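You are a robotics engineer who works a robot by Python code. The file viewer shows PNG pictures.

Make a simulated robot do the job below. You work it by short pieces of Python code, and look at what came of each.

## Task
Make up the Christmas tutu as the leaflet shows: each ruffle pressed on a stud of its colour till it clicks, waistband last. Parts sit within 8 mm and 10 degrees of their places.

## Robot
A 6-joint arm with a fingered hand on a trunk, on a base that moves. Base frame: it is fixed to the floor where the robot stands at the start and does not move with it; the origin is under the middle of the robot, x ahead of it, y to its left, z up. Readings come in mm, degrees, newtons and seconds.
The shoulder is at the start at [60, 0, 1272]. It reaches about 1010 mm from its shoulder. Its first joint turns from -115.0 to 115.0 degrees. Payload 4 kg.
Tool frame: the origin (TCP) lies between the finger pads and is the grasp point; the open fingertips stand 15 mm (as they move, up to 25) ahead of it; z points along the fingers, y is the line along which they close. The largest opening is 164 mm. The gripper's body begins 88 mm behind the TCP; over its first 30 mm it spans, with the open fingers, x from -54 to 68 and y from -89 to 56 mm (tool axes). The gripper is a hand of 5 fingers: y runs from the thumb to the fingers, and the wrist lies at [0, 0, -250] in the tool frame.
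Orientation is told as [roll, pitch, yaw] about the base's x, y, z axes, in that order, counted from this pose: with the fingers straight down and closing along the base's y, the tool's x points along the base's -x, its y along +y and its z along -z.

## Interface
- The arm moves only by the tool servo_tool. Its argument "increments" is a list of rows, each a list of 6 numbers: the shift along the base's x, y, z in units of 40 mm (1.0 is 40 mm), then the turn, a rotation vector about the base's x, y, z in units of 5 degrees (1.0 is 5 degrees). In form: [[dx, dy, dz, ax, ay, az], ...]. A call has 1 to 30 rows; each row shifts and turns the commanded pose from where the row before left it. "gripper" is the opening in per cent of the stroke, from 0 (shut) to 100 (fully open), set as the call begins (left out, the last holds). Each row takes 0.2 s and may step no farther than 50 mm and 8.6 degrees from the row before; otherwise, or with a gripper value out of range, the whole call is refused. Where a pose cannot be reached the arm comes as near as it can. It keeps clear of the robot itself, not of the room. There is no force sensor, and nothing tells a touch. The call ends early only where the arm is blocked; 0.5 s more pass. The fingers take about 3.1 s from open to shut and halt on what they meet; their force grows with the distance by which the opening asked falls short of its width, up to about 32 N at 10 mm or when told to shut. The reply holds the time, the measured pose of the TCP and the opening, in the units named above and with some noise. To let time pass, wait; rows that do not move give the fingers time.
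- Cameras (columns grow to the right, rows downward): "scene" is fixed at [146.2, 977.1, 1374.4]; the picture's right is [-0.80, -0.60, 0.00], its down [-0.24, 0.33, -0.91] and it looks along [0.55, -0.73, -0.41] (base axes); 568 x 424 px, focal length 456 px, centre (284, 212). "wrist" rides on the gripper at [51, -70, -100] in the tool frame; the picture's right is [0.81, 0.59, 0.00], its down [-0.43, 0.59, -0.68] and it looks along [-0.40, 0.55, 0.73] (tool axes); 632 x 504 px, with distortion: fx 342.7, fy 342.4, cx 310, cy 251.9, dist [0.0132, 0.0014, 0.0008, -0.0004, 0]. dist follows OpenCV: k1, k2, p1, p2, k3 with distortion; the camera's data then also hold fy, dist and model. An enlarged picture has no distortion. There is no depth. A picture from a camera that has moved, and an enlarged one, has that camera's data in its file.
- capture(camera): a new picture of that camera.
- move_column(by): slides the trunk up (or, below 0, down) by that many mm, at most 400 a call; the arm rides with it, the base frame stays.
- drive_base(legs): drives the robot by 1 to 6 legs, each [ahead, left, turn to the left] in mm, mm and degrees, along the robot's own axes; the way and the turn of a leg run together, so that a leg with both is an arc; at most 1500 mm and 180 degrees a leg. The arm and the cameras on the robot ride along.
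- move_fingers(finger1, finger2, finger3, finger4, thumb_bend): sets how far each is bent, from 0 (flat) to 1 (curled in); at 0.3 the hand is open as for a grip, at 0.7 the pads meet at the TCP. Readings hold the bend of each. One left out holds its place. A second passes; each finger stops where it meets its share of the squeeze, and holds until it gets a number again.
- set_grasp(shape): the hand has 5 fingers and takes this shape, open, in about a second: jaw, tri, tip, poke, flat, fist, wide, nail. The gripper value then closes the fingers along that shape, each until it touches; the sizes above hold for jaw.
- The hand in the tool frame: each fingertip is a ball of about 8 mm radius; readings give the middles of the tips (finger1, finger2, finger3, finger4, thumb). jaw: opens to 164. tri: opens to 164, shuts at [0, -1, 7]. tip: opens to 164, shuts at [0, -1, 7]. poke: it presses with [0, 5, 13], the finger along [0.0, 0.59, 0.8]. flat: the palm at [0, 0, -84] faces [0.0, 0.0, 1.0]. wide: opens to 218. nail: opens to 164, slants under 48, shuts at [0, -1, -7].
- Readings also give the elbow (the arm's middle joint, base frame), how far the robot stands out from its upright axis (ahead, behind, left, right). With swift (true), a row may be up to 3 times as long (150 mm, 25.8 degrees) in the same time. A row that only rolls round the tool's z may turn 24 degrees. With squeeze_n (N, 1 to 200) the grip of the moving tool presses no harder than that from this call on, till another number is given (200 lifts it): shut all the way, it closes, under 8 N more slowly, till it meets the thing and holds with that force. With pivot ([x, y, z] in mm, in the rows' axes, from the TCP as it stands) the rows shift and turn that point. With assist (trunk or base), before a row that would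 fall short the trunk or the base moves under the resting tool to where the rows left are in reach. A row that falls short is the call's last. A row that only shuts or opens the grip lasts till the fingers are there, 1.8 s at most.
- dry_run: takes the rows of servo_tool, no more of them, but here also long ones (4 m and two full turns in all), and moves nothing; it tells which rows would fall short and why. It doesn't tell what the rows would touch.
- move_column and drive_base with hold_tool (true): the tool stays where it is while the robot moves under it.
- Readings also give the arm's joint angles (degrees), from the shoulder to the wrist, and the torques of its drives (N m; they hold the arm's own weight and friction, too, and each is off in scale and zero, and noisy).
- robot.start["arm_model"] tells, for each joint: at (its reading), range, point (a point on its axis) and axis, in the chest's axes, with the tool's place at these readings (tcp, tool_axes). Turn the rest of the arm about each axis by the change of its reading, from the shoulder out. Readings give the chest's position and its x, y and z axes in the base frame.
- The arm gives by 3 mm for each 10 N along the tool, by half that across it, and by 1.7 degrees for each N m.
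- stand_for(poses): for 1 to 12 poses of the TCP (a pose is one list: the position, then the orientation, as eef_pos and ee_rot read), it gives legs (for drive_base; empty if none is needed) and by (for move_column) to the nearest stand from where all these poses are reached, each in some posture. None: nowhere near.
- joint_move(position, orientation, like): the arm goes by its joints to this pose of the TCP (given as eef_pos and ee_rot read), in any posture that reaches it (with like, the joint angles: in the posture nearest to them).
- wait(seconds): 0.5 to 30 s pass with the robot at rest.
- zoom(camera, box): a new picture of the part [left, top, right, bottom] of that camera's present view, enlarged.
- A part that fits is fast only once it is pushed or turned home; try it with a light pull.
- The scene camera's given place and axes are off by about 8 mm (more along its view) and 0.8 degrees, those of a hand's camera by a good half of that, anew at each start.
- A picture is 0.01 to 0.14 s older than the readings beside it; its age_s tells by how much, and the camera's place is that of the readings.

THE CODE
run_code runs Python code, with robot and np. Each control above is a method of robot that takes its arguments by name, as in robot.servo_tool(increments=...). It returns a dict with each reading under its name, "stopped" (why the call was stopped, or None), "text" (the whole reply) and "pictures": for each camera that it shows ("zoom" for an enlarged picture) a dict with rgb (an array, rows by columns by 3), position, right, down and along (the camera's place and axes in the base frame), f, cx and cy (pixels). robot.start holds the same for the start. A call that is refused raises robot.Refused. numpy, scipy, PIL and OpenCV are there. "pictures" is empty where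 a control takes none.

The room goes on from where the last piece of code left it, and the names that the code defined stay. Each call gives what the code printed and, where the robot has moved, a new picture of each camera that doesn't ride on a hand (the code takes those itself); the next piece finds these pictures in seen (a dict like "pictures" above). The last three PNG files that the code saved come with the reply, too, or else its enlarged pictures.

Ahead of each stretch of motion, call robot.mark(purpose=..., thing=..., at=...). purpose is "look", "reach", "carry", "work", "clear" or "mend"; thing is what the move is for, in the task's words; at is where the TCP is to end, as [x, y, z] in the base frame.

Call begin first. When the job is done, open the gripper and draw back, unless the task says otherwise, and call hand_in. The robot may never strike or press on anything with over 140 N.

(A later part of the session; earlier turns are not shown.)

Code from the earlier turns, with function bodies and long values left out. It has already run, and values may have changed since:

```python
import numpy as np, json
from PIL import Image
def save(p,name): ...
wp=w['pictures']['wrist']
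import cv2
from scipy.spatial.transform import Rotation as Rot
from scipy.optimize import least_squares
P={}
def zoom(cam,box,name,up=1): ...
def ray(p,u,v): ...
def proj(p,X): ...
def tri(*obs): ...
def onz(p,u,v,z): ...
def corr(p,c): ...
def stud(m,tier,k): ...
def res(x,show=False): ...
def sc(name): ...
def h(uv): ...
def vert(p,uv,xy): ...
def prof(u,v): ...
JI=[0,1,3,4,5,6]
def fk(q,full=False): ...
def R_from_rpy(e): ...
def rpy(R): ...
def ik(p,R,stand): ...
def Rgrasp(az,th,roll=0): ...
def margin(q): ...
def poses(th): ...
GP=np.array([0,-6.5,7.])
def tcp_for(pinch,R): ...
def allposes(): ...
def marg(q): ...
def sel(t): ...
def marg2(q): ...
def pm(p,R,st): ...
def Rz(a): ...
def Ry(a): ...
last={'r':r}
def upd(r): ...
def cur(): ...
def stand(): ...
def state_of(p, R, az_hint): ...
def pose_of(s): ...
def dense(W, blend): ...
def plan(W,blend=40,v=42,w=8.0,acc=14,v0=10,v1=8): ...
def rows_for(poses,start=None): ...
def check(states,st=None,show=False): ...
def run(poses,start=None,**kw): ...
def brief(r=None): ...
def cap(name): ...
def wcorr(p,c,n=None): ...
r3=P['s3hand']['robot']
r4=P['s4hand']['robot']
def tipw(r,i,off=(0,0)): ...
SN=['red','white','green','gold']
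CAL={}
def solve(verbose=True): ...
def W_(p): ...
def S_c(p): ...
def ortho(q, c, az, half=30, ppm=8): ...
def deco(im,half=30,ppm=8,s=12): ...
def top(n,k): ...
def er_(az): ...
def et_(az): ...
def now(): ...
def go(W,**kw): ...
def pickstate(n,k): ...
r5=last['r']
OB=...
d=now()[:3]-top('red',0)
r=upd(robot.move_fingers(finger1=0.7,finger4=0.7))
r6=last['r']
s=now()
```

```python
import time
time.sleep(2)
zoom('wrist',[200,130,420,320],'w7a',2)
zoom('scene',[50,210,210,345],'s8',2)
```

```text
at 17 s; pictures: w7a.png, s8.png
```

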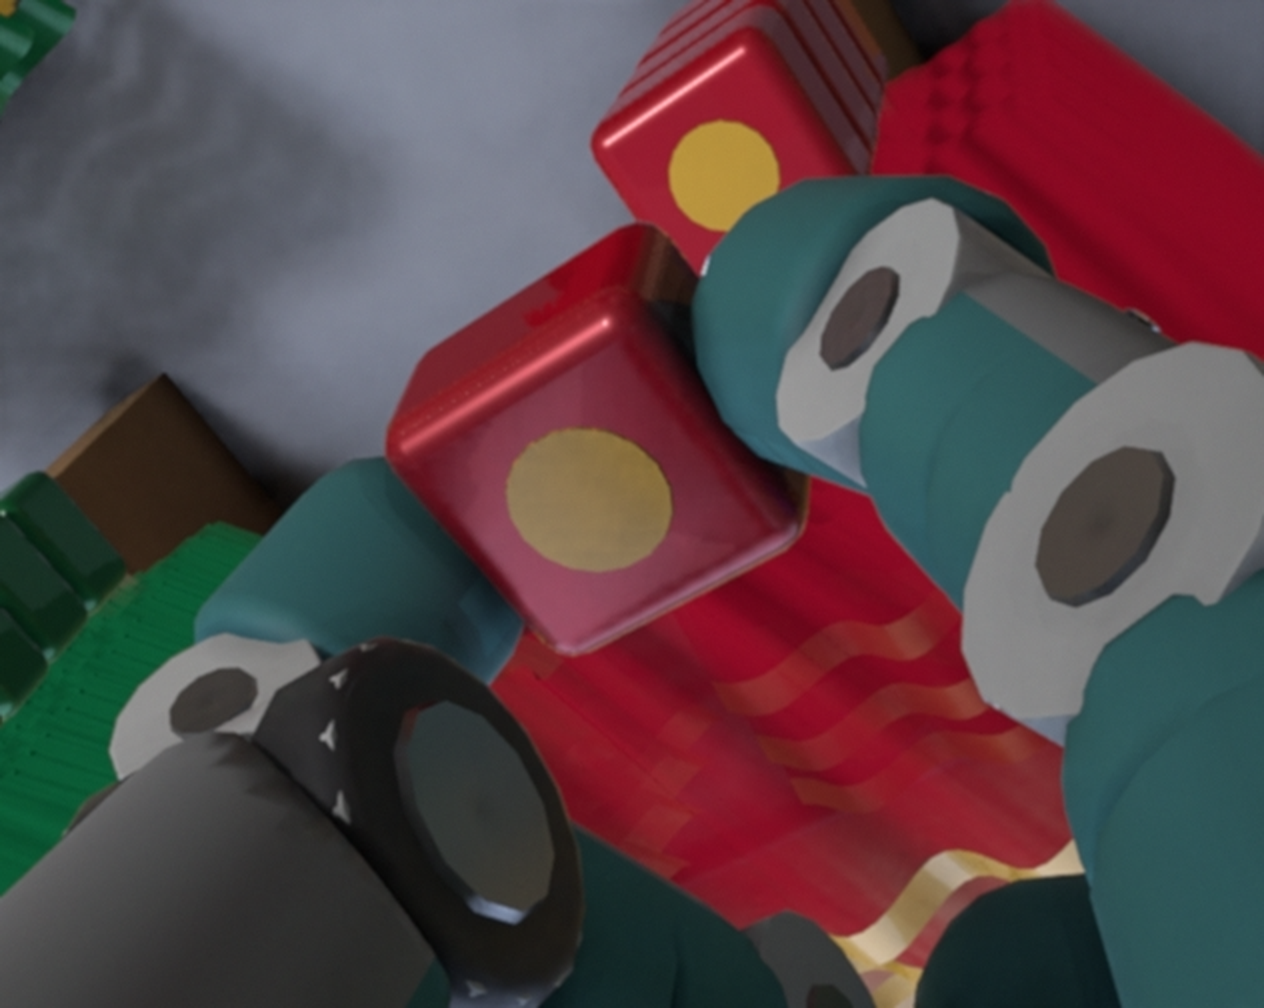

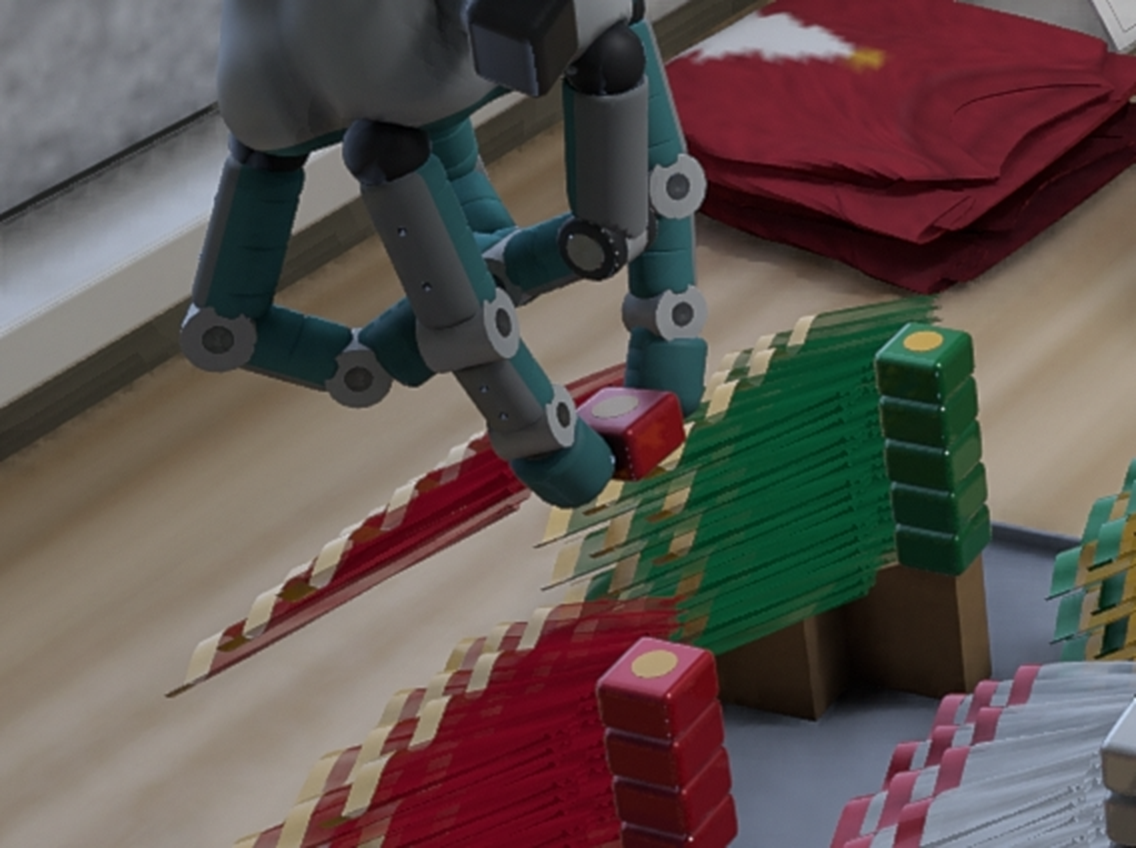

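```python
from scipy.ndimage import map_coordinates, gaussian_filter
def dot_edge(q,X0,rad=6.0,seed=None):
    img=gaussian_filter(q['rgb'].astype(float),(1.2,1.2,0)); c=np.array(seed if seed is not None else proj(q,X0),float)
    rp=rad*q['f']/((X0-q['position'])@q['along'])
    for it in range(3):
        A=np.linspace(0,2*np.pi,90,endpoint=False); rr=np.arange(0,rp*(2.1 if it==0 else 1.6),.5)
        U=c[0]+np.outer(np.cos(A),rr);V=c[1]+np.outer(np.sin(A),rr)
        prof=np.stack([map_coordinates(img[...,k],[V,U],order=1,mode='nearest') for k in range(3)],-1)
        c0=np.median(prof[:,:max(3,int(rp*.4))].reshape(-1,3),0)
        ch=lambda x:x/(x.sum(-1,keepdims=True)+30)
        D=np.linalg.norm(ch(prof)-ch(c0),axis=-1); thr=max(.03,.4*np.median(D[:,int(len(rr)*.8):]))
        pts=[]
        for i in range(len(A)):
            j=np.argmax(D[i]>thr)
            if j<3 or j>len(rr)-9: continue
            a,b=prof[i,max(j-8,0)],prof[i,j+8]; t=(prof[i,max(j-8,0):j+9]-a)@(b-a)/((b-a)@(b-a)+1e-9)
            k=np.argmax(t>.5); 
            if k==0: continue
            x=rr[max(j-8,0)+k-1]+.5*(.5-t[k-1])/(t[k]-t[k-1]); pts.append(c+x*np.array([np.cos(A[i]),np.sin(A[i])]))
        pts=np.array(pts); c=np.array(cv2.fitEllipse(pts.astype(np.float32))[0])
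    return pts
def fit_dot(q,X0,az,rad=6.0,free=(1,1),seed=None,p0=0):
    pts=dot_edge(q,X0,rad,seed); o=q['position']; D=np.array([ray(q,*p)[1] for p in pts])
    def nrm(x): return Rot.from_rotvec(np.radians(x[3]*et_(az)+x[4]*er_(az))).apply([0,0,1.])
    def res(x):
        n=nrm(x); t=((x[:3]-o)@n)/(D@n); Y=o+D*t[:,None]
        return np.r_[(np.linalg.norm(Y-x[:3],axis=1)-rad)/.05,(x[3]-p0)/(30 if free[0] else .01),x[4]/(1.5 if free[1] else .01)]
    f=least_squares(res,np.r_[X0,p0,0],loss='soft_l1'); rr=res(f.x)[:-2]*.05
    return f.x,float(np.median(abs(rr))),len(pts)
for nm,X0 in [('w3a',top('red',0)),('w3b',top('green',0)),('w4a',top('red',0)),('w5a',top('red',0)),('w7a',top('red',0)+[2,0,66]),('w7a',top('red',1))]:
    for fr in((1,1),(0,0)):
        x,e_,n_=fit_dot(W_(P[nm]),X0,19,free=fr); print(nm,fr,x.round(2),round(e_,3),n_)
```

```text
w3a (1, 1) [707.7 610.4 917.2   0.2   0.9] 0.022 90
w3a (0, 0) [707.8 610.3 916.6   0.    0. ] 0.018 90
w3b (1, 1) [757.8 468.6 917.2   0.2  -0.3] 0.018 90
w3b (0, 0) [757.5 469.1 917.8   0.   -0. ] 0.023 90
w4a (1, 1) [707.9 608.3 916.5  -0.4   0.6] 0.021 90
w4a (0, 0) [708.  608.3 916.4  -0.    0. ] 0.025 90
w5a (1, 1) [707.8 610.3 917.   -0.6   0.9] 0.021 90
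w5a (0, 0) [708.  610.2 916.8  -0.    0. ] 0.02 90
w7a (1, 1) [709.2 610.6 980.5   5.9   2.2] 0.018 90
w7a (0, 0) [710.6 609.5 977.    0.    0. ] 0.136 90
w7a (1, 1) [708.7 609.9 897.8   4.5  -6. ] 0.053 90
w7a (0, 0) [708.  610.5 900.9   0.   -0. ] 0.03 90
at 17 s; pictures: none, as the robot has not moved
```

```python
def symfit(n,k,oa,ob):
    T=top(n,k)
    f=least_squares(lambda x:np.r_[proj(oa[0],T+x[0]*er_(19)+x[1]*et_(19)+[0,0,x[2]])-oa[1],proj(ob[0],T+x[0]*er_(19)-x[1]*et_(19)+[0,0,x[2]])-ob[1]],[50,30,-20]); return f.x,f.fun
print('red tip',symfit('red',0,(S_c(P['s0red']),h((162,537))),(W_(P['w3a']),h((800,950)))))
print('red root',symfit('red',0,(S_c(P['s0red']),h((622,313))),(W_(P['w3a']),h((540,545)))))
print('white tip',symfit('white',0,(S_c(P['s0white']),h((228,476))),(W_(P['w3']),(215,106))))
def fp(ang,r,z): return [r*np.cos(np.radians(ang)),r*np.sin(np.radians(ang)),z]
def chain(ang,pts,rad=10.5):
    out=[]
    for a,b in zip(pts[:-1],pts[1:]):
        for t in np.linspace(0,1,5): out.append(fp(ang,*(np.array(a)*(1-t)+np.array(b)*t))+[rad])
    return out
def handsph(closed):
    H_=[]
    for a in range(0,360,20): H_+=[fp(a,45,-97)+[12],fp(a,33,-125)+[12],fp(a,25,-160)+[12]]
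    for a in(-18,198): H_+=chain(a,[(45,-84),(43,-34),(29,-4)] if closed else [(45,-84),(58,-36),(45,-6)])
    H_+=chain(-90,[(45,-84),(24,-40)])
    for a in(54,126): H_+=chain(a,[(45,-84),(70,-41),(45,-22)])
    H_+=[[51,-70,-102,13],[61,-84,-114,20]]
    return np.array(H_)
HS={True:handsph(True),False:handsph(False)}
def form_dist(X):
    m=CAL['m']; r=np.hypot(X[:,0]-m[0],X[:,1]-m[1]); z=X[:,2]-m[3]
    poly=np.float32([(-50,-160),(115,-160),(115,0),(96,0),(96,30),(76,30),(76,67),(67,70),(67,100),(59,114),(39,117),(39,124),(-50,124)])
    return np.array([-cv2.pointPolygonTest(poly,(float(a),float(b)),True) for a,b in zip(r,z)])
LEFT={n:5 for n in SN}; LEFT['red']=4
PLACED=[]
def ruffle_pts(tier):
    L_=(100,70)[tier]; out=[]
    for f_ in np.linspace(0,1,5):
        for g in(-1,-.5,0,.5,1): out.append([14+f_*(L_-2),g*(30+f_*(30,18)[tier]),-10-f_*(52,34)[tier]])
    return np.array(out)
def clear(states,closed,tier=None,skipstack=None):
    best={'hand-form':(999,0),'part-form':(999,0),'stack':(999,0),'part-placed':(999,0)}
    for i,s in enumerate(states):
        p,R=pose_of(s); Hs=HS[closed]; X=p+Hs[:,:3]@R.T
        d=(form_dist(X)-Hs[:,3]).min(); best['hand-form']=min(best['hand-form'],(round(d),i))
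        pts=X-np.outer(Hs[:,3],[0,0,1])
        if tier is not None:
            rp=ruffle_pts(tier); Y=s[:3]+np.outer(rp[:,0],er_(s[3]))+np.outer(rp[:,1],et_(s[3]))+np.outer(rp[:,2],[0,0,1])
            Y=np.vstack([Y,s[:3]-er_(s[3])*13-[0,0,17]])
            best['part-form']=min(best['part-form'],(round(form_dist(Y).min()),i)); pts=np.vstack([pts,Y])
        for n in SN:
            if n==skipstack or LEFT[n]==0: continue
            T=top(n,5-LEFT[n]); D=pts-T; u=D@er_(19); t=D@et_(19); zz=D[:,2]+np.clip(u-10,0,200)*.4
            dd=np.maximum.reduce([-12-u-8,u-115,abs(t)-np.clip(22+u*.45,12,65),zz]).min(); best['stack']=min(best['stack'],(round(dd),i))
    best.pop('part-placed'); return best
def stud_az(t,k): return CAL['m'][6]+36*k+18*t
def seat(t,k,du=0,dz=0,az=None,th=None):
    a=stud_az(t,k) if az is None else az
    return np.r_[stud(CAL['m'],t,k)+er_(a)*du+[0,0,dz],a,th]
W1=[np.r_[now()[:2],1025,19,15],seat(0,-1,55,85,th=12),seat(0,-1,10,42,th=12)]
S_=plan([now()]+W1,blend=50); print(check(S_),clear(S_,True,0,'red')); print(S_[-6:])
```

```text
red tip (array([107.8,  63.5, -60.2]), array([1. , 0.6, 0.1, 0.9]))
red root (array([11.8, 31.3, -2.1]), array([-4.9, -1.6, -0.3, -2.9]))
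white tip (array([ 85.9,  51. , -50.2]), array([0.7, 0. , 0.1, 1.1]))
{'margin': array([ 83.,  15.,   5., 145.,  12.,  19.]), 'minJ6': 24, 'step': array([ 6.,  6.,  4.,  4.,  4., 17.]), 'n': 20} {'hand-form': (21, 19), 'part-form': (5, 19), 'stack': (47, 8)}
[[ 623.1  273.1 1025.   121.5   12.5]
 [ 616.4  247.5 1025.   129.3   12.3]
 [ 612.4  219.8 1021.8  137.1   12.1]
 [ 625.3  194.6 1002.   140.8   12. ]
 [ 637.   184.   987.4  141.1   12. ]
 [ 641.4  180.5  982.   141.1   12. ]]
at 17 s; pictures: none, as the robot has not moved
```

```python
W1=[np.r_[now()[:2],1025,19,15],seat(0,-1,38,85,th=12),seat(0,-1,10,42,th=12)]
S_=plan([now()]+W1,blend=50); print(check(S_),clear(S_,True,0,'red'))
go(W1,blend=50); brief()
cap('w8'); zoom('wrist',[200,130,420,320],'w8a',2)
zoom('scene',[255,150,365,250],'s9',2)
```

```text
{'margin': array([ 83.,  17.,   7., 145.,  12.,  19.]), 'minJ6': 24, 'step': array([ 6.,  4.,  4.,  4.,  4., 16.]), 'n': 20} {'hand-form': (21, 19), 'part-form': (5, 19), 'stack': (47, 8)}
t 21.4 tcp [633.8 184.4 986. ] state [639.9 179.5 980.5 141.1  11.7] q [  20.6    8.5  136.7   -8.8   23.9 -153.8] chest [ 204.   339.7 1199.3]
 tips [17.4, -5.2, 11.9] [-17.7, -4.6, 13.0] bend [0.62, 0.76, 0.75, 0.62, 1.0] tq [0.69, -11.79, -6.49, -0.03, -0.16, 0.11]
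at 21 s; pictures: scene, w8.png, w8a.png, s9.png
```

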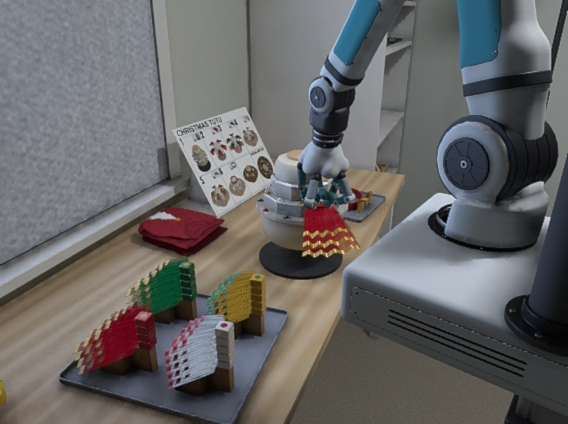

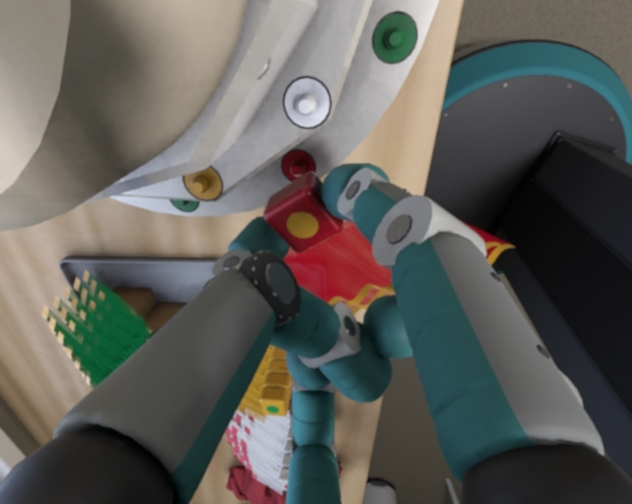

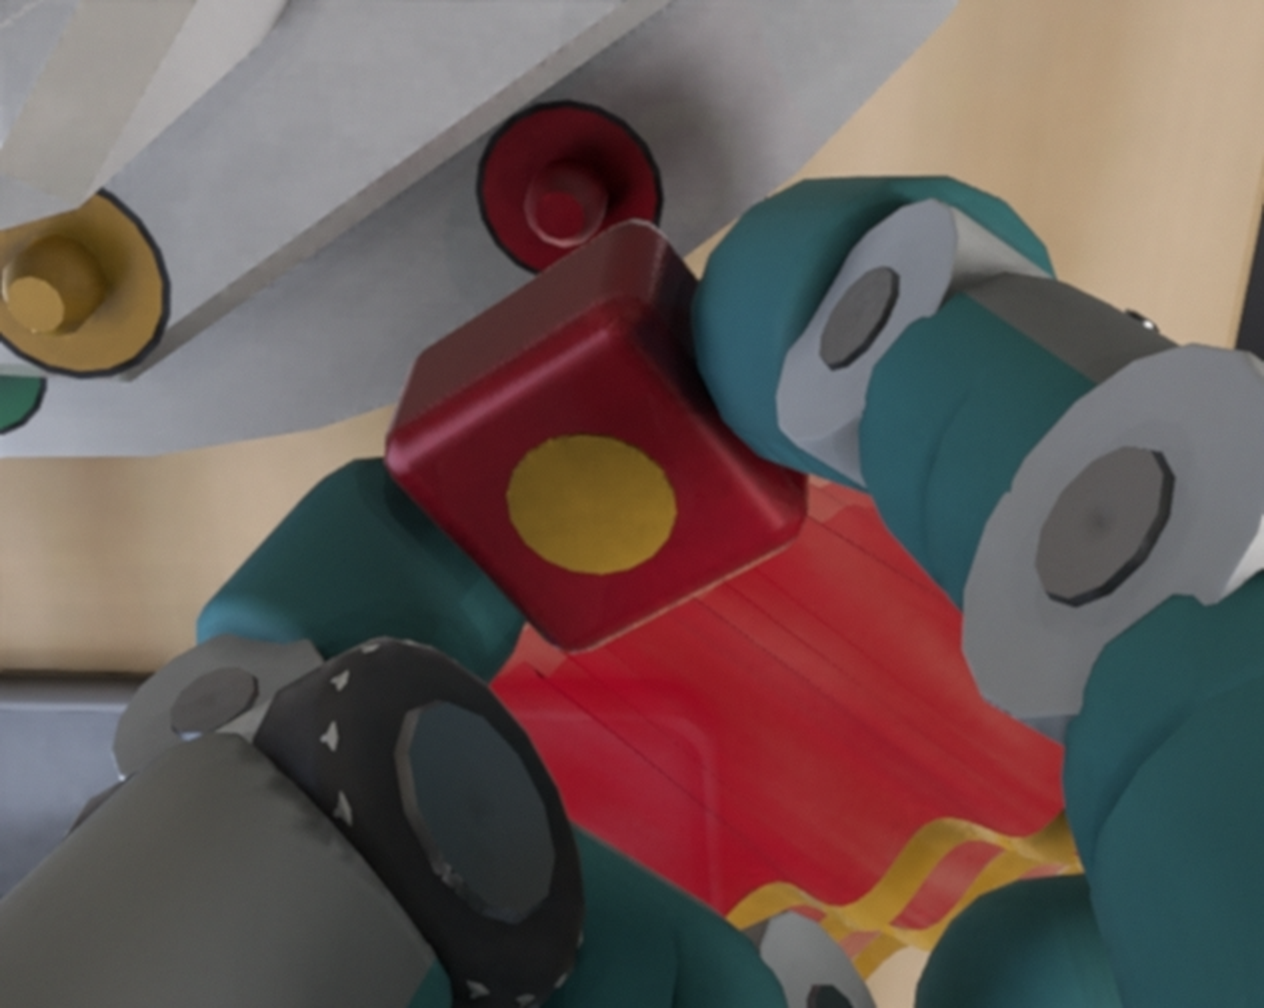

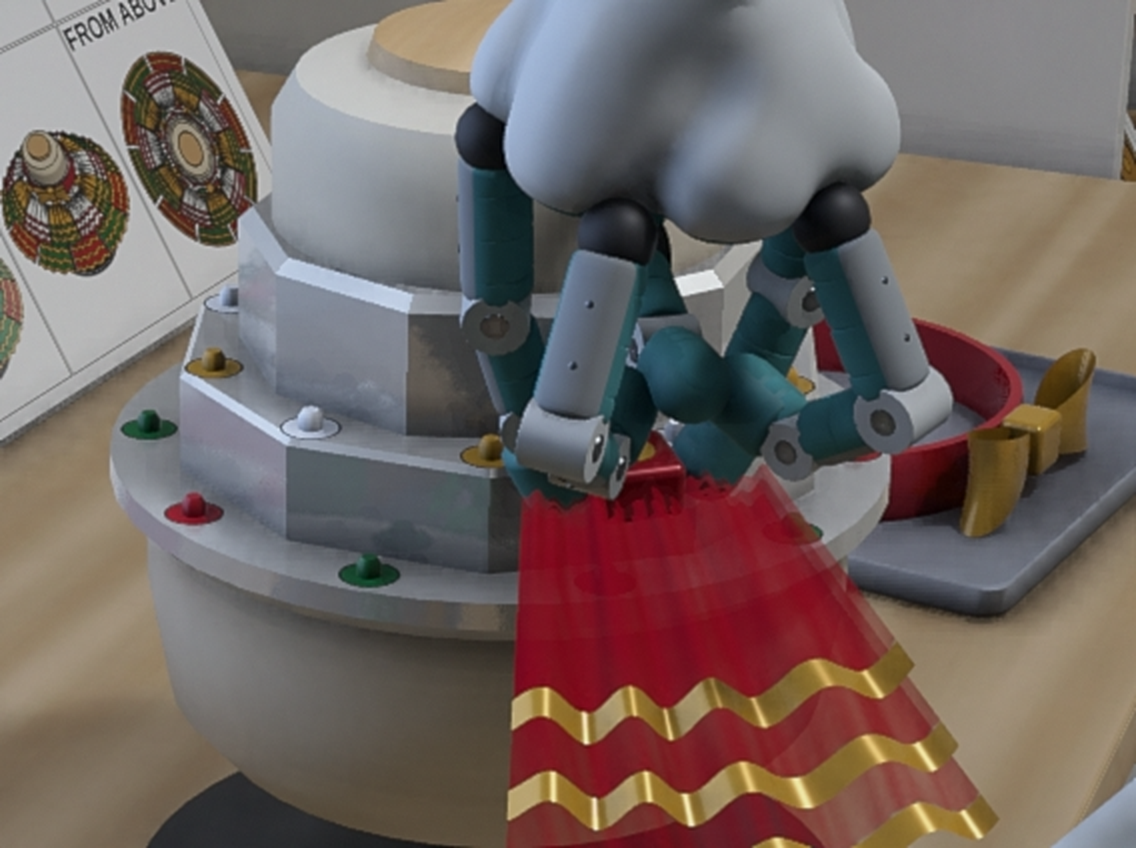

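```python
def ring_find(q,X,R_=7.95,rng=4.0):
    g=gaussian_filter(np.log(q['rgb'].astype(float).max(-1)+8),.6); A=np.linspace(0,2*np.pi,72,endpoint=False); C=np.c_[np.cos(A),np.sin(A),0*A]
    def samp(Pn):
        uv=proj(q,Pn.reshape(-1,3)); return map_coordinates(g,[uv[:,1],uv[:,0]],order=1,mode='nearest').reshape(Pn.shape[:-1])
    def score(cs_):
        a,b,c=[samp(cs_[:,None,:]+C*r_) for r_ in(R_-.75,R_,R_+.75)]; d=np.clip(np.minimum(a,c)-b,0,.25); return d.mean(1),(d>.06).mean(1)
    c=np.array(X,float)
    for rg,stp in((rng,.25),(.3,.05)):
        t=np.arange(-rg,rg+1e-6,stp); cs_=c+np.array([[a,b,0] for a in t for b in t]); s,fr=score(cs_); i=s.argmax(); c=cs_[i]
    return c,s[i],fr[i]
def visible(q,X,mg=25):
    if (X-q['position'])@q['along']<30: return False
    u,v=proj(q,X); return mg<u<q['rgb'].shape[1]-mg and mg<v<q['rgb'].shape[0]-mg
def find_studs(p,show=True,minfr=.42):
    q=W_(p); out=[]
    for t in(0,1):
        for k in range(10):
            X=stud(CAL['m'],t,k)
            if not visible(q,X,10) or (t,k) in PLACED: continue
            o=q['position']; seg=X+np.outer(np.linspace(.08,.9,14),o-X)
            if form_dist(seg).min()<-1: continue
            c,s,fr=ring_find(q,X)
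            if show: print('stud',t,k,round(stud_az(t,k)%360),(c-X).round(2),round(s,3),round(fr,2))
            if fr>minfr: out.append((p,('s',t,k),proj(q,c),q['f']/((X-o)@q['along'])))
    return out
zoom('wrist',[150,0,450,240],'w8b',1)
f8=find_studs(P['w8b']); 
q=W_(P['w8a']); x,e_,n_=fit_dot(q,now()[:3],141,p0=5); print(x,e_,n_)
```

```text
stud 0 0 177 [-0.6 -0.1  0. ] 0.212 1.0
stud 0 9 141 [-0.2  0.   0. ] 0.185 0.75
stud 1 8 123 [-0.2  0.2  0. ] 0.179 0.72
stud 1 9 159 [-0.5  0.   0. ] 0.231 0.99
[638.7 178.3 985.2   6.4   2.3] 0.02771372828440688 90
at 21 s; pictures: w8b.png
```

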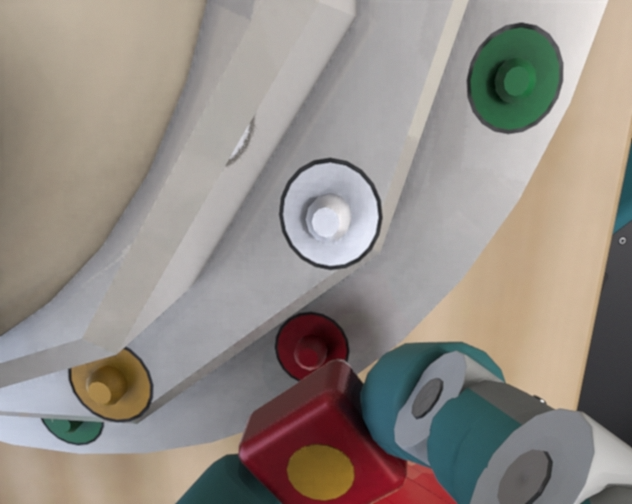

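```python
def addobs(fs,key):
    for p,tg,uv,ppm in fs: OB.append((p,key,tg,uv,max(.4,.12*ppm)))
addobs(f8,'p8'); solve()
def head_pose(p,az,p0=5):
    q=W_(p); p_,R_=cur(); X0=p_+R_@DOT_T
    x,e_,n_=fit_dot(q,X0,az,p0=p0)
    n=Rot.from_rotvec(np.radians(x[3]*et_(az)+x[4]*er_(az))).apply([0,0,1.])
    return x,n,e_
p_,R_=cur(); DOT_T=R_.T@(x[:3]-p_); print('dot in tool',DOT_T)
x,n,e_=head_pose(P['w8a'],141); f8=find_studs(P['w8b'])
B=x[:3]-16*n; d=B-stud(CAL['m'],0,-1); print('bottom rel stud u,t,z',d@er_(141),d@et_(141),d[2],x[3:])
Image.fromarray(deco(ortho(W_(P['w8a']),x[:3],141.1))).save('o.png')
for th in(6,8,10): print(th,clear([seat(0,-1,1,15,th=th)],True))
```

```text
form [729.77 108.97 103.69 940.02  85.79 970.52 177.08] [0.51 0.52 0.18 1.31 0.16 1.3  0.12]
cs [-11.26  -0.03   2.64  -0.33   0.16   0.07]
cw [ 1.64 -2.87  2.16 -0.15 -0.67 -0.07] [0.38 0.86 1.2  0.09 0.08 0.11]
stacks [707.94 609.14 566.51 559.02 758.41 465.86 616.65 415.6 ] 915.6291060309452 16.0 [0.58 0.49 0.65 0.78 0.58 0.55 0.59 0.72 1.32 0.4 ]
off [ 2.55 -0.47]
N {'p0': array([-0.33,  0.25,  0.15,  0.03,  0.03,  0.01]), 'p2': array([ 0.3 , -0.37, -0.28, -0.02, -0.05, -0.01]), 'p3': array([ 0.12, -0.68,  0.13, -0.09,  0.01, -0.08]), 'p4': array([-0.19,  0.71,  0.25,  0.08, -0.  ,  0.04]), 'p8': array([ 0.22,  0.09, -0.27,  0.  ,  0.  ,  0.03])}
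rms 0.6283248967624634 worst [(np.int64(51), np.float64(-2.1)), (np.int64(46), np.float64(2.1)), (np.int64(52), np.float64(1.9)), (np.int64(62), np.float64(-1.9)), (np.int64(57), np.float64(-1.9))] 57
dot in tool [ 1.7 -7.3  2.3]
stud 0 0 177 [-0.3 -0.1  0. ] 0.214 1.0
stud 0 9 141 [ 0.  -0.1  0. ] 0.185 0.75
stud 1 8 123 [-0.1  0.1  0. ] 0.181 0.72
stud 1 9 159 [-0.2 -0.1  0. ] 0.243 1.0
bottom rel stud u,t,z 8.83732091178425 3.9236780471335813 29.025524511501658 [6.4 2.3]
6 {'hand-form': (1, 0), 'part-form': (999, 0), 'stack': (147, 0)}
8 {'hand-form': (1, 0), 'part-form': (999, 0), 'stack': (146, 0)}
10 {'hand-form': (1, 0), 'part-form': (999, 0), 'stack': (144, 0)}
at 21 s; pictures: o.png
```

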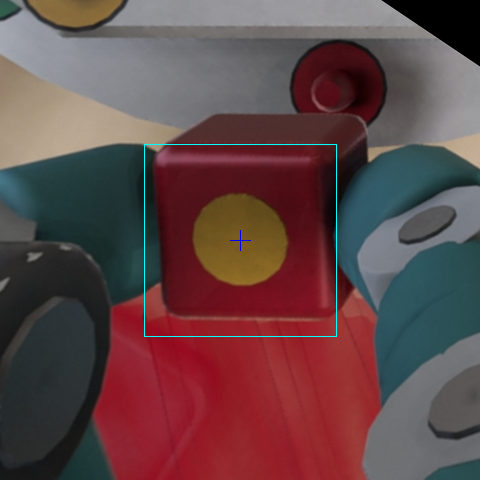

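```python
def head_fit(p,r,az,p0=5,X0=None):
    q=W_(p); p_=np.array(r['eef_pos']);R_=R_from_rpy(r['ee_rot']); xm=(r['fingertips'][0][0]+r['fingertips'][3][0])/2
    X0=p_+R_@[0,-5.5,6]
    pts=dot_edge(q,X0); o=q['position']; D=np.array([ray(q,*p)[1] for p in pts])
    def nrm(x): return Rot.from_rotvec(np.radians(x[3]*et_(az)+x[4]*er_(az))).apply([0,0,1.])
    def res(x):
        n=nrm(x); t=((x[:3]-o)@n)/(D@n); Y=o+D*t[:,None]; T=R_.T@(x[:3]-p_)
        return np.r_[(np.linalg.norm(Y-x[:3],axis=1)-x[5])/.06,(x[3]-p0)/20,x[4]/1.,(x[5]-6)/.08,(T[0]-.5*xm)/.35]
    f=least_squares(res,np.r_[X0,p0,0,6],loss='soft_l1'); x=f.x
    return dict(dot=x[:3],pitch=x[3],roll=x[4],rad=x[5],n=nrm(x),tool=R_.T@(x[:3]-p_),err=float(np.median(abs(res(x)[:-4]))*.06))
def show(hf): print({k:np.round(v,2) for k,v in hf.items() if k!='n'})
show(head_fit(P['w5a'],r6,19))
hf=head_fit(P['w8a'],last['r'],141); show(hf)
B=hf['dot']-16*hf['n']; d=B-stud(CAL['m'],0,-1); print('bottom rel stud u,t,z',d@er_(141),d@et_(141),d[2])
for th in(6,8,10):
    p,R=pose_of(seat(0,-1,1,15,th=th)); Hs=HS[True]; X=p+Hs[:,:3]@R.T; dd=form_dist(X)-Hs[:,3]; i=np.argsort(dd)[:8]; print(th,[(Hs[j,:3].round().tolist(),round(dd[j])) for j in i])
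```

```text
{'dot': array([710.3, 608.2, 910.6]), 'pitch': np.float64(-0.6), 'roll': np.float64(0.82), 'rad': np.float64(6.32), 'tool': array([ 0.2, -5.4, 10.3]), 'err': np.float64(0.02)}
{'dot': array([638.8, 180.1, 981.7]), 'pitch': np.float64(6.37), 'roll': np.float64(2.22), 'rad': np.float64(6.17), 'tool': array([ 0.2, -5.6,  5.5]), 'err': np.float64(0.03)}
bottom rel stud u,t,z 9.994453961318486 2.4523765135045617 25.830119928721047
6 [([28.0, -9.0, -4.0], 1), ([-28.0, -9.0, -4.0], 1), ([-31.0, -10.0, -12.0], 2), ([31.0, -10.0, -12.0], 2), ([0.0, -45.0, -84.0], 2), ([0.0, -40.0, -73.0], 2), ([0.0, -29.0, -51.0], 4), ([0.0, -24.0, -40.0], 6)]
8 [([28.0, -9.0, -4.0], 1), ([-28.0, -9.0, -4.0], 1), ([-31.0, -10.0, -12.0], 2), ([31.0, -10.0, -12.0], 2), ([0.0, -45.0, -84.0], 5), ([0.0, -40.0, -73.0], 5), ([0.0, -29.0, -51.0], 6), ([34.0, -11.0, -19.0], 7)]
10 [([28.0, -9.0, -4.0], 1), ([-28.0, -9.0, -4.0], 1), ([-31.0, -10.0, -12.0], 3), ([31.0, -10.0, -12.0], 3), ([34.0, -11.0, -19.0], 8), ([-34.0, -11.0, -19.0], 8), ([0.0, -29.0, -51.0], 8), ([0.0, -40.0, -73.0], 8)]
at 21 s; pictures: none, as the robot has not moved
```

```python
prs=[(wp,robot.start),(P['w2'],r3),(P['w3'],r4),(P['w4a'],r5),(P['w8'],last['r'])]
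Cs=[R_from_rpy(r_['ee_rot']).T@np.stack([p['right'],p['down'],p['along']],1) for p,r_ in prs]
ts=[R_from_rpy(r_['ee_rot']).T@(p['position']-r_['eef_pos']) for p,r_ in prs]
CM=Rot.from_matrix(Cs).mean().as_matrix(); print(np.array(ts)); 
with np.printoptions(precision=4): print(CM)
TM=np.array([50.9,-70.1,-100.])
def toolpose(p):
    R=np.stack([p['right'],p['down'],p['along']],1)@CM.T; return p['position']-R@TM,R
def head_fit(p,az,xt=None,p0=5,radsig=.06):
    q=W_(p); p_,R_=toolpose(p); X0=p_+R_@[0,-5.5,6]
    pts=dot_edge(q,X0); o=q['position']; D=np.array([ray(q,*p)[1] for p in pts])
    def nrm(x): return Rot.from_rotvec(np.radians(x[3]*et_(az)+x[4]*er_(az))).apply([0,0,1.])
    def res(x):
        n=nrm(x); t=((x[:3]-o)@n)/(D@n); Y=o+D*t[:,None]; T=R_.T@(x[:3]-p_)
        return np.r_[(np.linalg.norm(Y-x[:3],axis=1)-x[5])/.06,(x[3]-p0)/20,x[4]/1.,(x[5]-6.04)/radsig,0 if xt is None else (T[0]-xt)/.3]
    f=least_squares(res,np.r_[X0,p0,0,6],loss='soft_l1'); x=f.x
    return dict(dot=x[:3],pitch=x[3],roll=x[4],rad=x[5],n=nrm(x),tool=R_.T@(x[:3]-p_),err=float(np.median(abs(res(x)[:-4]))*.06))
for nm,az in(('w4a',19),('w5a',19),('w6a',19),('w8a',141)): print(nm,toolpose(P[nm])[0]); show(head_fit(P[nm],az))
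```

```text
[[  52.3  -70.4  -98. ]
 [  50.5  -69.5 -100.6]
 [  49.7  -69.5  -99.4]
 [  48.3  -70.8 -100.4]
 [  51.   -69.9 -102.3]]
[[ 0.8095 -0.4311 -0.3987]
 [ 0.5872  0.5956  0.5482]
 [ 0.0011 -0.6778  0.7352]]
w4a [717.1 608.6 915.5]
{'dot': array([708.1, 608.1, 915.7]), 'pitch': np.float64(-0.45), 'roll': np.float64(0.53), 'rad': np.float64(6.03), 'tool': array([ 2.4, -8.4,  2.1]), 'err': np.float64(0.02)}
w5a [716.9 611.6 918.9]
{'dot': array([708. , 610.1, 916.2]), 'pitch': np.float64(-0.58), 'roll': np.float64(0.86), 'rad': np.float64(6.03), 'tool': array([ 1.5, -7.9,  4.9]), 'err': np.float64(0.02)}
w6a [717.4 612.2 984.5]
{'dot': array([709.4, 610.4, 979.6]), 'pitch': np.float64(5.88), 'roll': np.float64(2.11), 'rad': np.float64(6.03), 'tool': array([ 0.9, -6.6,  6.8]), 'err': np.float64(0.02)}
w8a [633.5 184.8 988.2]
{'dot': array([638.8, 178.5, 984.5]), 'pitch': np.float64(6.39), 'roll': np.float64(2.25), 'rad': np.float64(6.02), 'tool': array([ 1.6, -7.2,  5.3]), 'err': np.float64(0.03)}
at 21 s; pictures: none, as the robot has not moved
```

```python
def rel(hf,t,k,az):
    d=hf['dot']-16*hf['n']-stud(CAL['m'],t,k); return np.array([d@er_(az),d@et_(az),d[2]])
hf=head_fit(P['w8a'],141); print(rel(hf,0,-1,141.1))
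pt_,Rt_=toolpose(P['w8a']); Bt=Rt_.T@(hf['dot']-16*hf['n']-pt_); print(Bt)
def state_for(Bt,t,k,du,dz,az,th):
    R=Rgrasp(az,th); p=stud(CAL['m'],t,k)+er_(az)*du+[0,0,dz]-R@Bt; return np.r_[p+R@GP,az,th]
az=stud_az(0,-1)
s1=state_for(Bt,0,-1,4,18,az,9); s2=state_for(Bt,0,-1,.5,9,az,9)
# start from the mean of both pose readings
pm_=(cur()[0]+pt_)/2; last['r']=dict(last['r'],eef_pos=list(pm_))
go([s1,s2],blend=6,v=12,acc=4,v0=5,v1=4); brief()
zoom('wrist',[200,130,420,320],'w9a',2); zoom('wrist',[150,0,450,240],'w9b',1)
f9=find_studs(P['w9b']); hf=head_fit(P['w9a'],az); show(hf); print(rel(hf,0,-1,az))
zoom('scene',[275,175,345,235],'s10',2)
```

```text
[ 9.   3.7 28.6]
[ 2.2 -5.7 21.2]
t 23.3 tcp [643.8 183.1 969.6] state [649.7 178.3 963.8 140.9   9.5] q [  20.7   13.2  133.6   -7.    24.3 -155.3] chest [ 204.1  339.7 1199.3]
 tips [17.4, -5.2, 11.9] [-17.7, -4.6, 13.0] bend [0.62, 0.76, 0.75, 0.62, 1.0] tq [0.77, -12.14, -6.96, 0.07, -0.11, 0.02]
stud 0 0 177 [-0.4 -1.2  0. ] 0.233 0.99
stud 0 9 141 [ 3.3 -3.6  0. ] 0.026 0.11
stud 1 9 159 [-0.5 -1.6  0. ] 0.25 1.0
{'dot': array([648.5, 176.3, 964.9]), 'pitch': np.float64(4.42), 'roll': np.float64(1.55), 'rad': np.float64(6.03), 'tool': array([ 1.5, -6.9,  5.6]), 'err': np.float64(0.02)}
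[ 0.6 -0.9  9. ]
at 23 s; pictures: scene, w9a.png, w9b.png, s10.png
```

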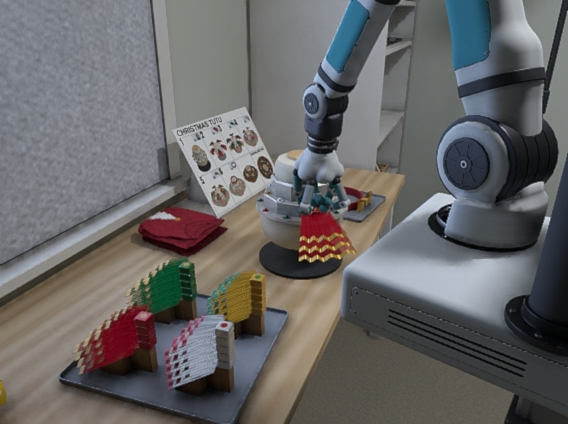

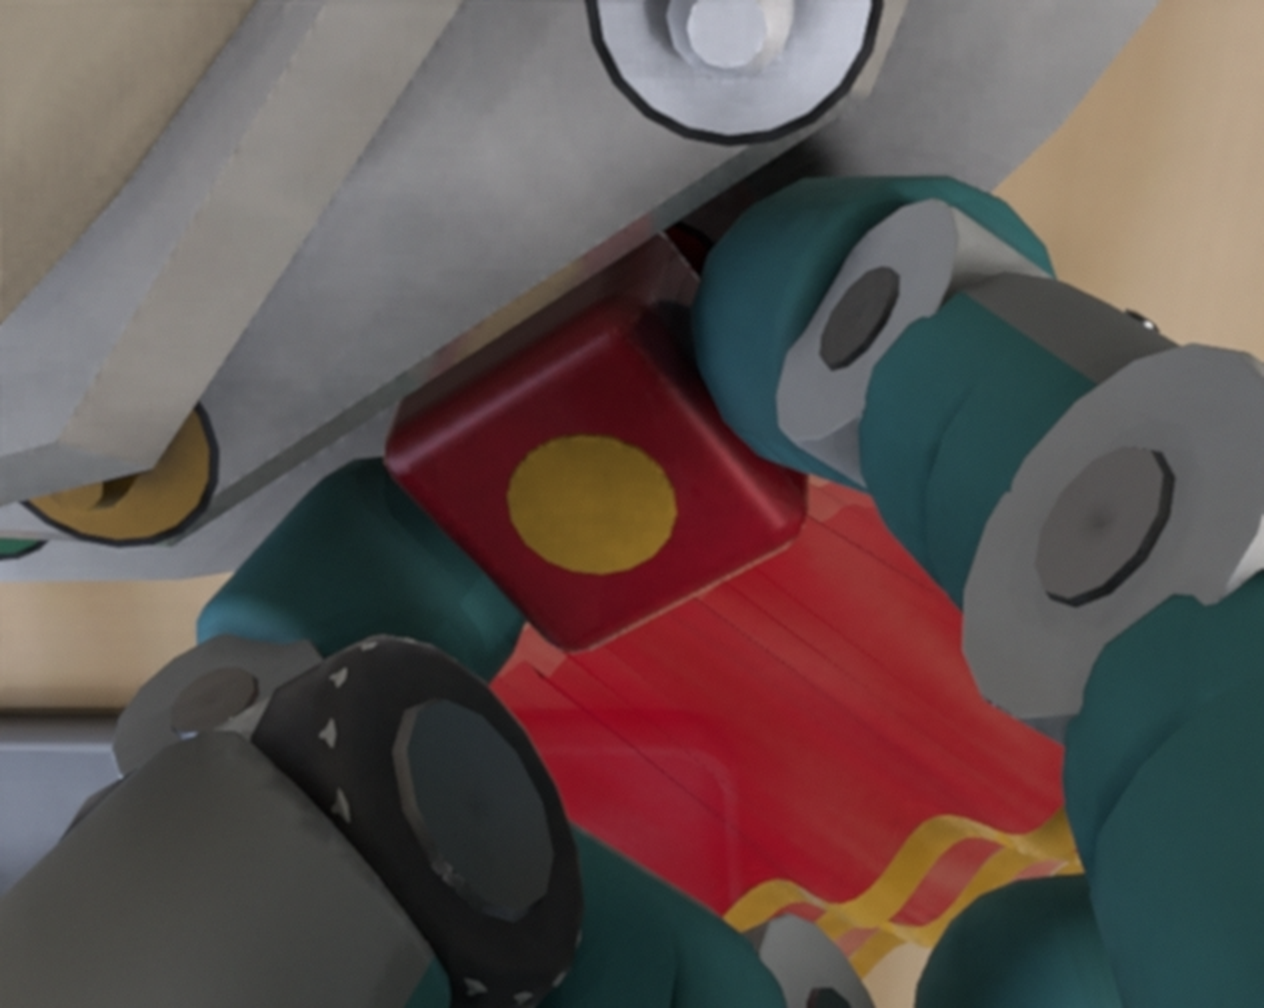

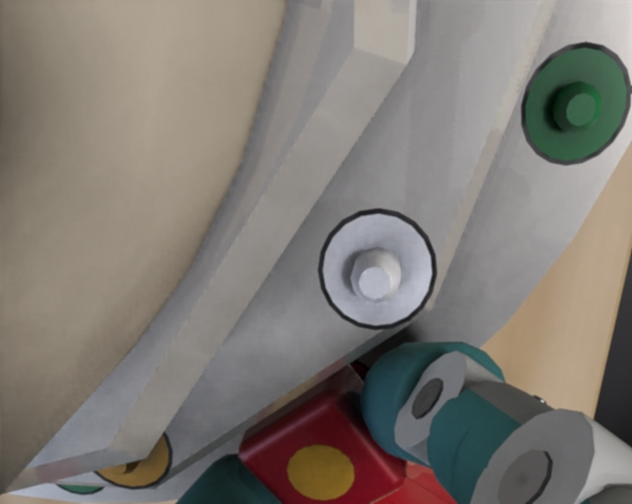

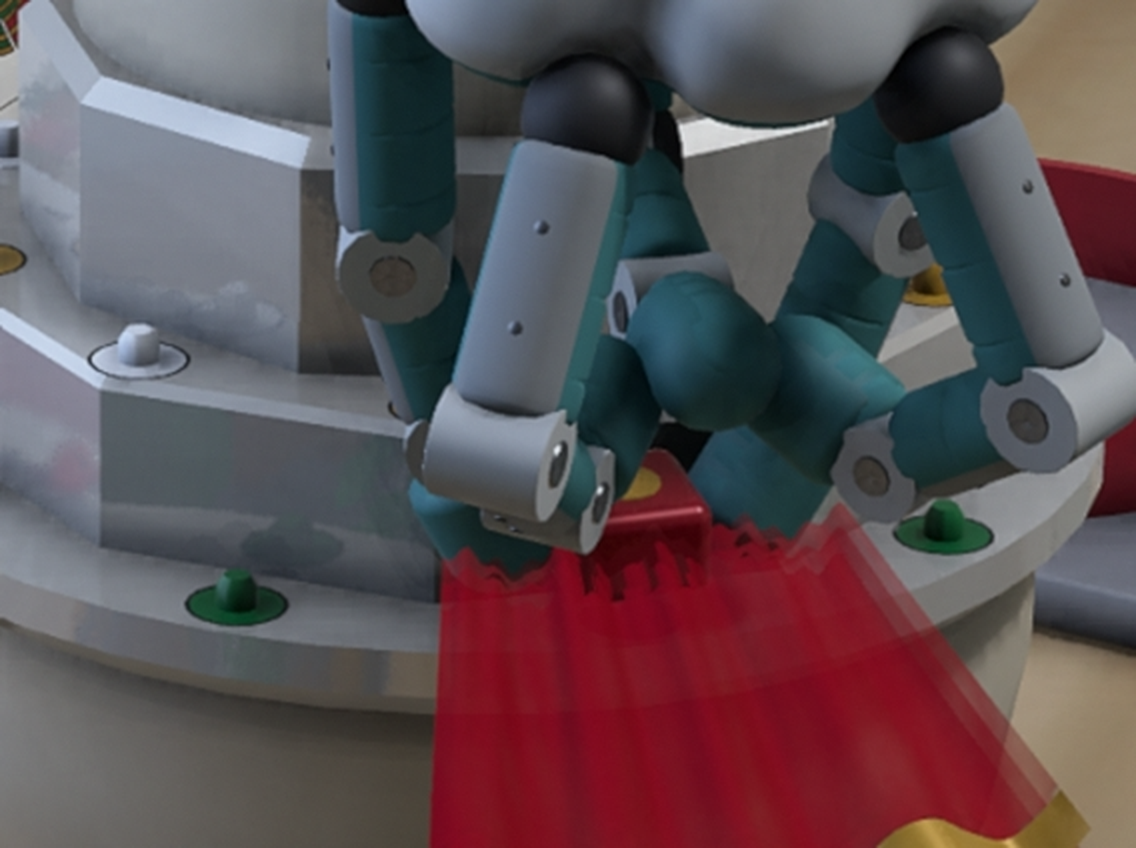

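```python
def refine(fs):
    if not fs: return np.zeros(6)
    def res(n):
        r=[(proj(wcorr(p,CAL['cw'],n),stud(CAL['m'],tg[1],tg[2]))-uv)/(.15*ppm) for p,tg,uv,ppm in fs]
        return np.r_[np.concatenate(r),n[:3]/.8,n[3:]/.08]
    return least_squares(res,np.zeros(6)).x
def shifted(p,n):
    q=dict(p); q['position']=p['position']+n[:3]; R=Rot.from_rotvec(np.radians(n[3:])).as_matrix()
    for k in('right','down','along'): q[k]=R@p[k]
    return q
n9=refine(f9); print(n9.round(2)); hf=head_fit(shifted(P['w9a'],n9),az); print(rel(hf,0,-1,az)); print(s2,now(),toolpose(shifted(P['w9a'],n9))[0],pose_of(s2)[0])
n8=refine(f8); print(n8.round(2), toolpose(shifted(P['w8a'],n8))[0], pm_)
```

```text
[ 0.5  1.2  0.8  0.  -0.   0. ]
[ 1.  -2.2  9.8]
[649.  177.1 963.2 141.1   9. ] [649.7 178.3 963.8 140.9   9.5] [643.9 183.6 970.1] [643.2 181.8 969.1]
[ 0.2  0.1 -0.3  0.   0.   0. ] [633.7 185.  987.9] [633.6 184.6 987.1]
at 23 s; pictures: none, as the robot has not moved
```

```python
robot.mark(purpose='work',thing='red ruffle',at=[642,181,957])
def shift(ds,**kw):
    r=upd(robot.servo_tool(increments=[[float(a)/40 for a in d]+[0.,0.,0.] for d in ds],**kw)); return r
def force(r,r0):
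    q=np.array(r['joint angles']); st=stand(); p,R,pts,axs=fk(q,True); pc=p+R@[0,-5,15]
    J=np.array([np.cross(a,pc-c)/1000 for a,c in zip(axs,pts)])
    dt=(np.array(r['joint torques'])-np.array(r0['joint torques']))[JI]
    return np.linalg.lstsq(J[:5]*np.array([1,1,1.5,3,3])[:,None],-dt[:5]*np.array([1,1,1.5,3,3]),rcond=None)[0]
def measure(t,k,az,tag='m'):
    a=zoom('wrist',[200,130,420,320],tag+'a',1); b=zoom('wrist',[130,0,500,295],tag+'b',1)
    fs=[f for f in find_studs(b,show=False)]; n=refine(fs); a=shifted(a,n); hf=head_fit(a,az)
    hf['rel']=rel(hf,t,k,az); hf['tp']=toolpose(a); hf['nst']=len(fs); hf['fs']=fs; hf['noise']=n
    print('  rel u,t,z',hf['rel'],'pitch %.1f roll %.1f'%(hf['pitch'],hf['roll']),'dot in tool',hf['tool'],'tcp',hf['tp'][0],'studs',len(fs),'noise',n[:3],'err %.2f'%hf['err'])
    return hf
r0=last['r']
shift([2.2*et_(az)-.5*er_(az)+[0,0,-2],[0,0,-3],[0,0,-3],[0,0,-2]]); brief(); print('F',force(last['r'],r0)); hf=measure(0,-1,az)
```

```text
t 24.5 tcp [643.2 180.8 960. ] state [649.1 176.  954.2 140.9   9.6] q [  21.1   14.6  133.7   -7.1   22.7 -155.5] chest [ 203.8  339.6 1199.4]
 tips [18.0, -5.4, 11.3] [-16.5, -5.7, 12.5] bend [0.62, 0.76, 0.75, 0.62, 1.0] tq [-0.56, -11.13, -4.49, 0.21, 0.32, 0.06]
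F [ 1.2 -3.4  2.2]
  rel u,t,z [-0.3  0.3  0.6] pitch 1.0 roll 0.1 dot in tool [ 2.1 -8.   5.7] tcp [643.4 181.  960.9] studs 2 noise [0.9 1.  0.5] err 0.02
at 25 s; pictures: scene, ma.png, mb.png
```

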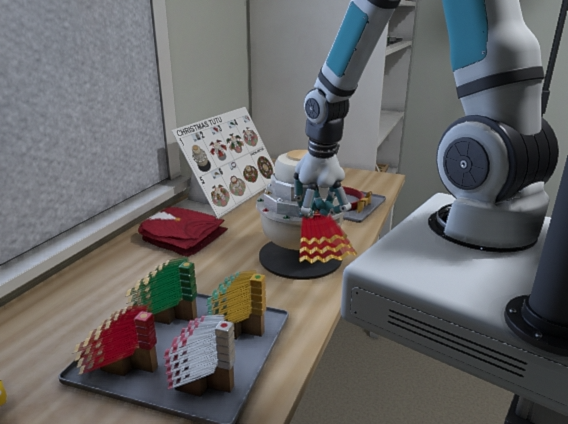

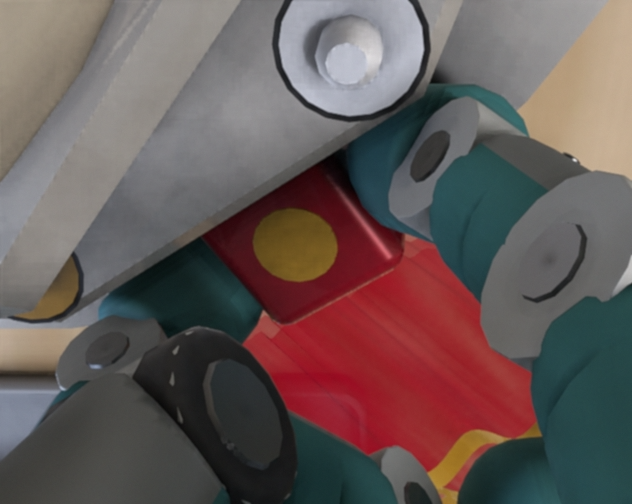

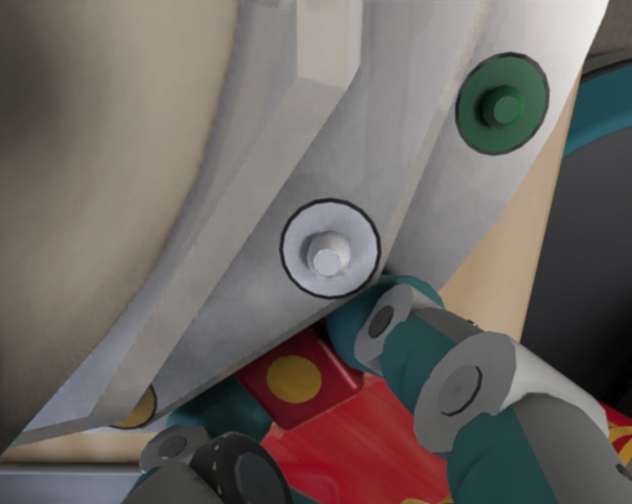

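```python
shift([[0,0,-1.5],[0,0,-1.5]]); brief(); print('F',force(last['r'],r0)); hf=measure(0,-1,az)
```

```text
t 25.2 tcp [643.2 181.1 959.9] state [649.1 176.3 954.1 140.9   9.5] q [  21.1   14.7  133.5   -7.2   22.8 -155.4] chest [ 202.5  340.1 1199.8]
 tips [18.0, -5.4, 11.3] [-16.5, -5.7, 12.5] bend [0.62, 0.76, 0.75, 0.62, 1.0] tq [-0.33, -7.18, -2.82, 0.05, 0.51, 0.08]
F [ 0.2 -1.7 11.8]
  rel u,t,z [-0.3  0.4  0.6] pitch 0.9 roll 0.4 dot in tool [ 2.3 -8.3  5.5] tcp [643.4 181.3 960.6] studs 2 noise [0.8 1.1 0.4] err 0.02
at 25 s; pictures: scene, ma.png, mb.png
```

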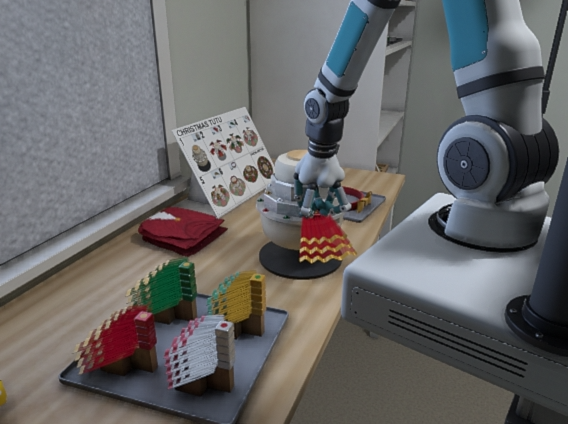

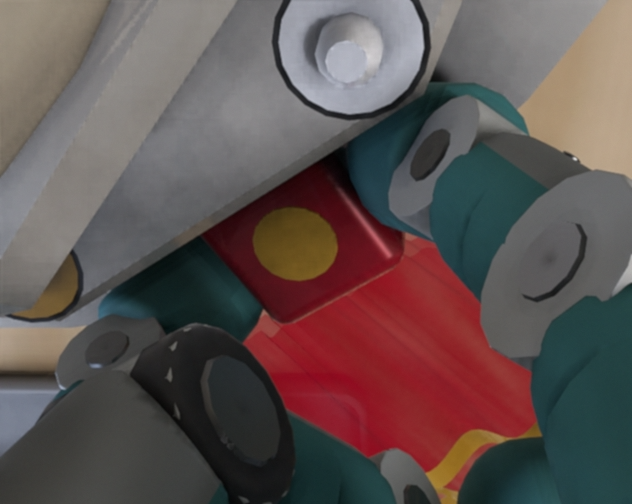

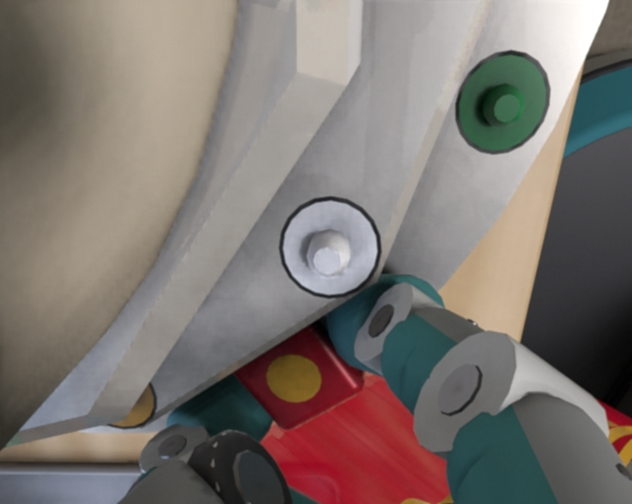

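```python
shift([[0,0,2.6],[0,0,2.6]]); brief(); print('F',force(last['r'],r0)); hf=measure(0,-1,az)
```

```text
t 26.1 tcp [643.  180.8 960.4] state [648.8 176.1 954.5 141.    9.1] q [  21.1   14.6  133.3   -7.2   23.5 -155.5] chest [ 204.3  338.7 1199.7]
 tips [18.0, -5.4, 11.3] [-16.8, -5.9, 13.1] bend [0.62, 0.76, 0.75, 0.62, 1.0] tq [-0.45, -12.73, -5.79, 0.04, 0.33, 0.09]
F [ 1.8 -2.8 -2.4]
  rel u,t,z [-0.4  0.1  0.6] pitch 1.0 roll -0.0 dot in tool [ 2.  -8.1  6.1] tcp [643.5 181.1 961.4] studs 2 noise [ 1.  -0.5 -0.2] err 0.02
at 26 s; pictures: scene, ma.png, mb.png
```

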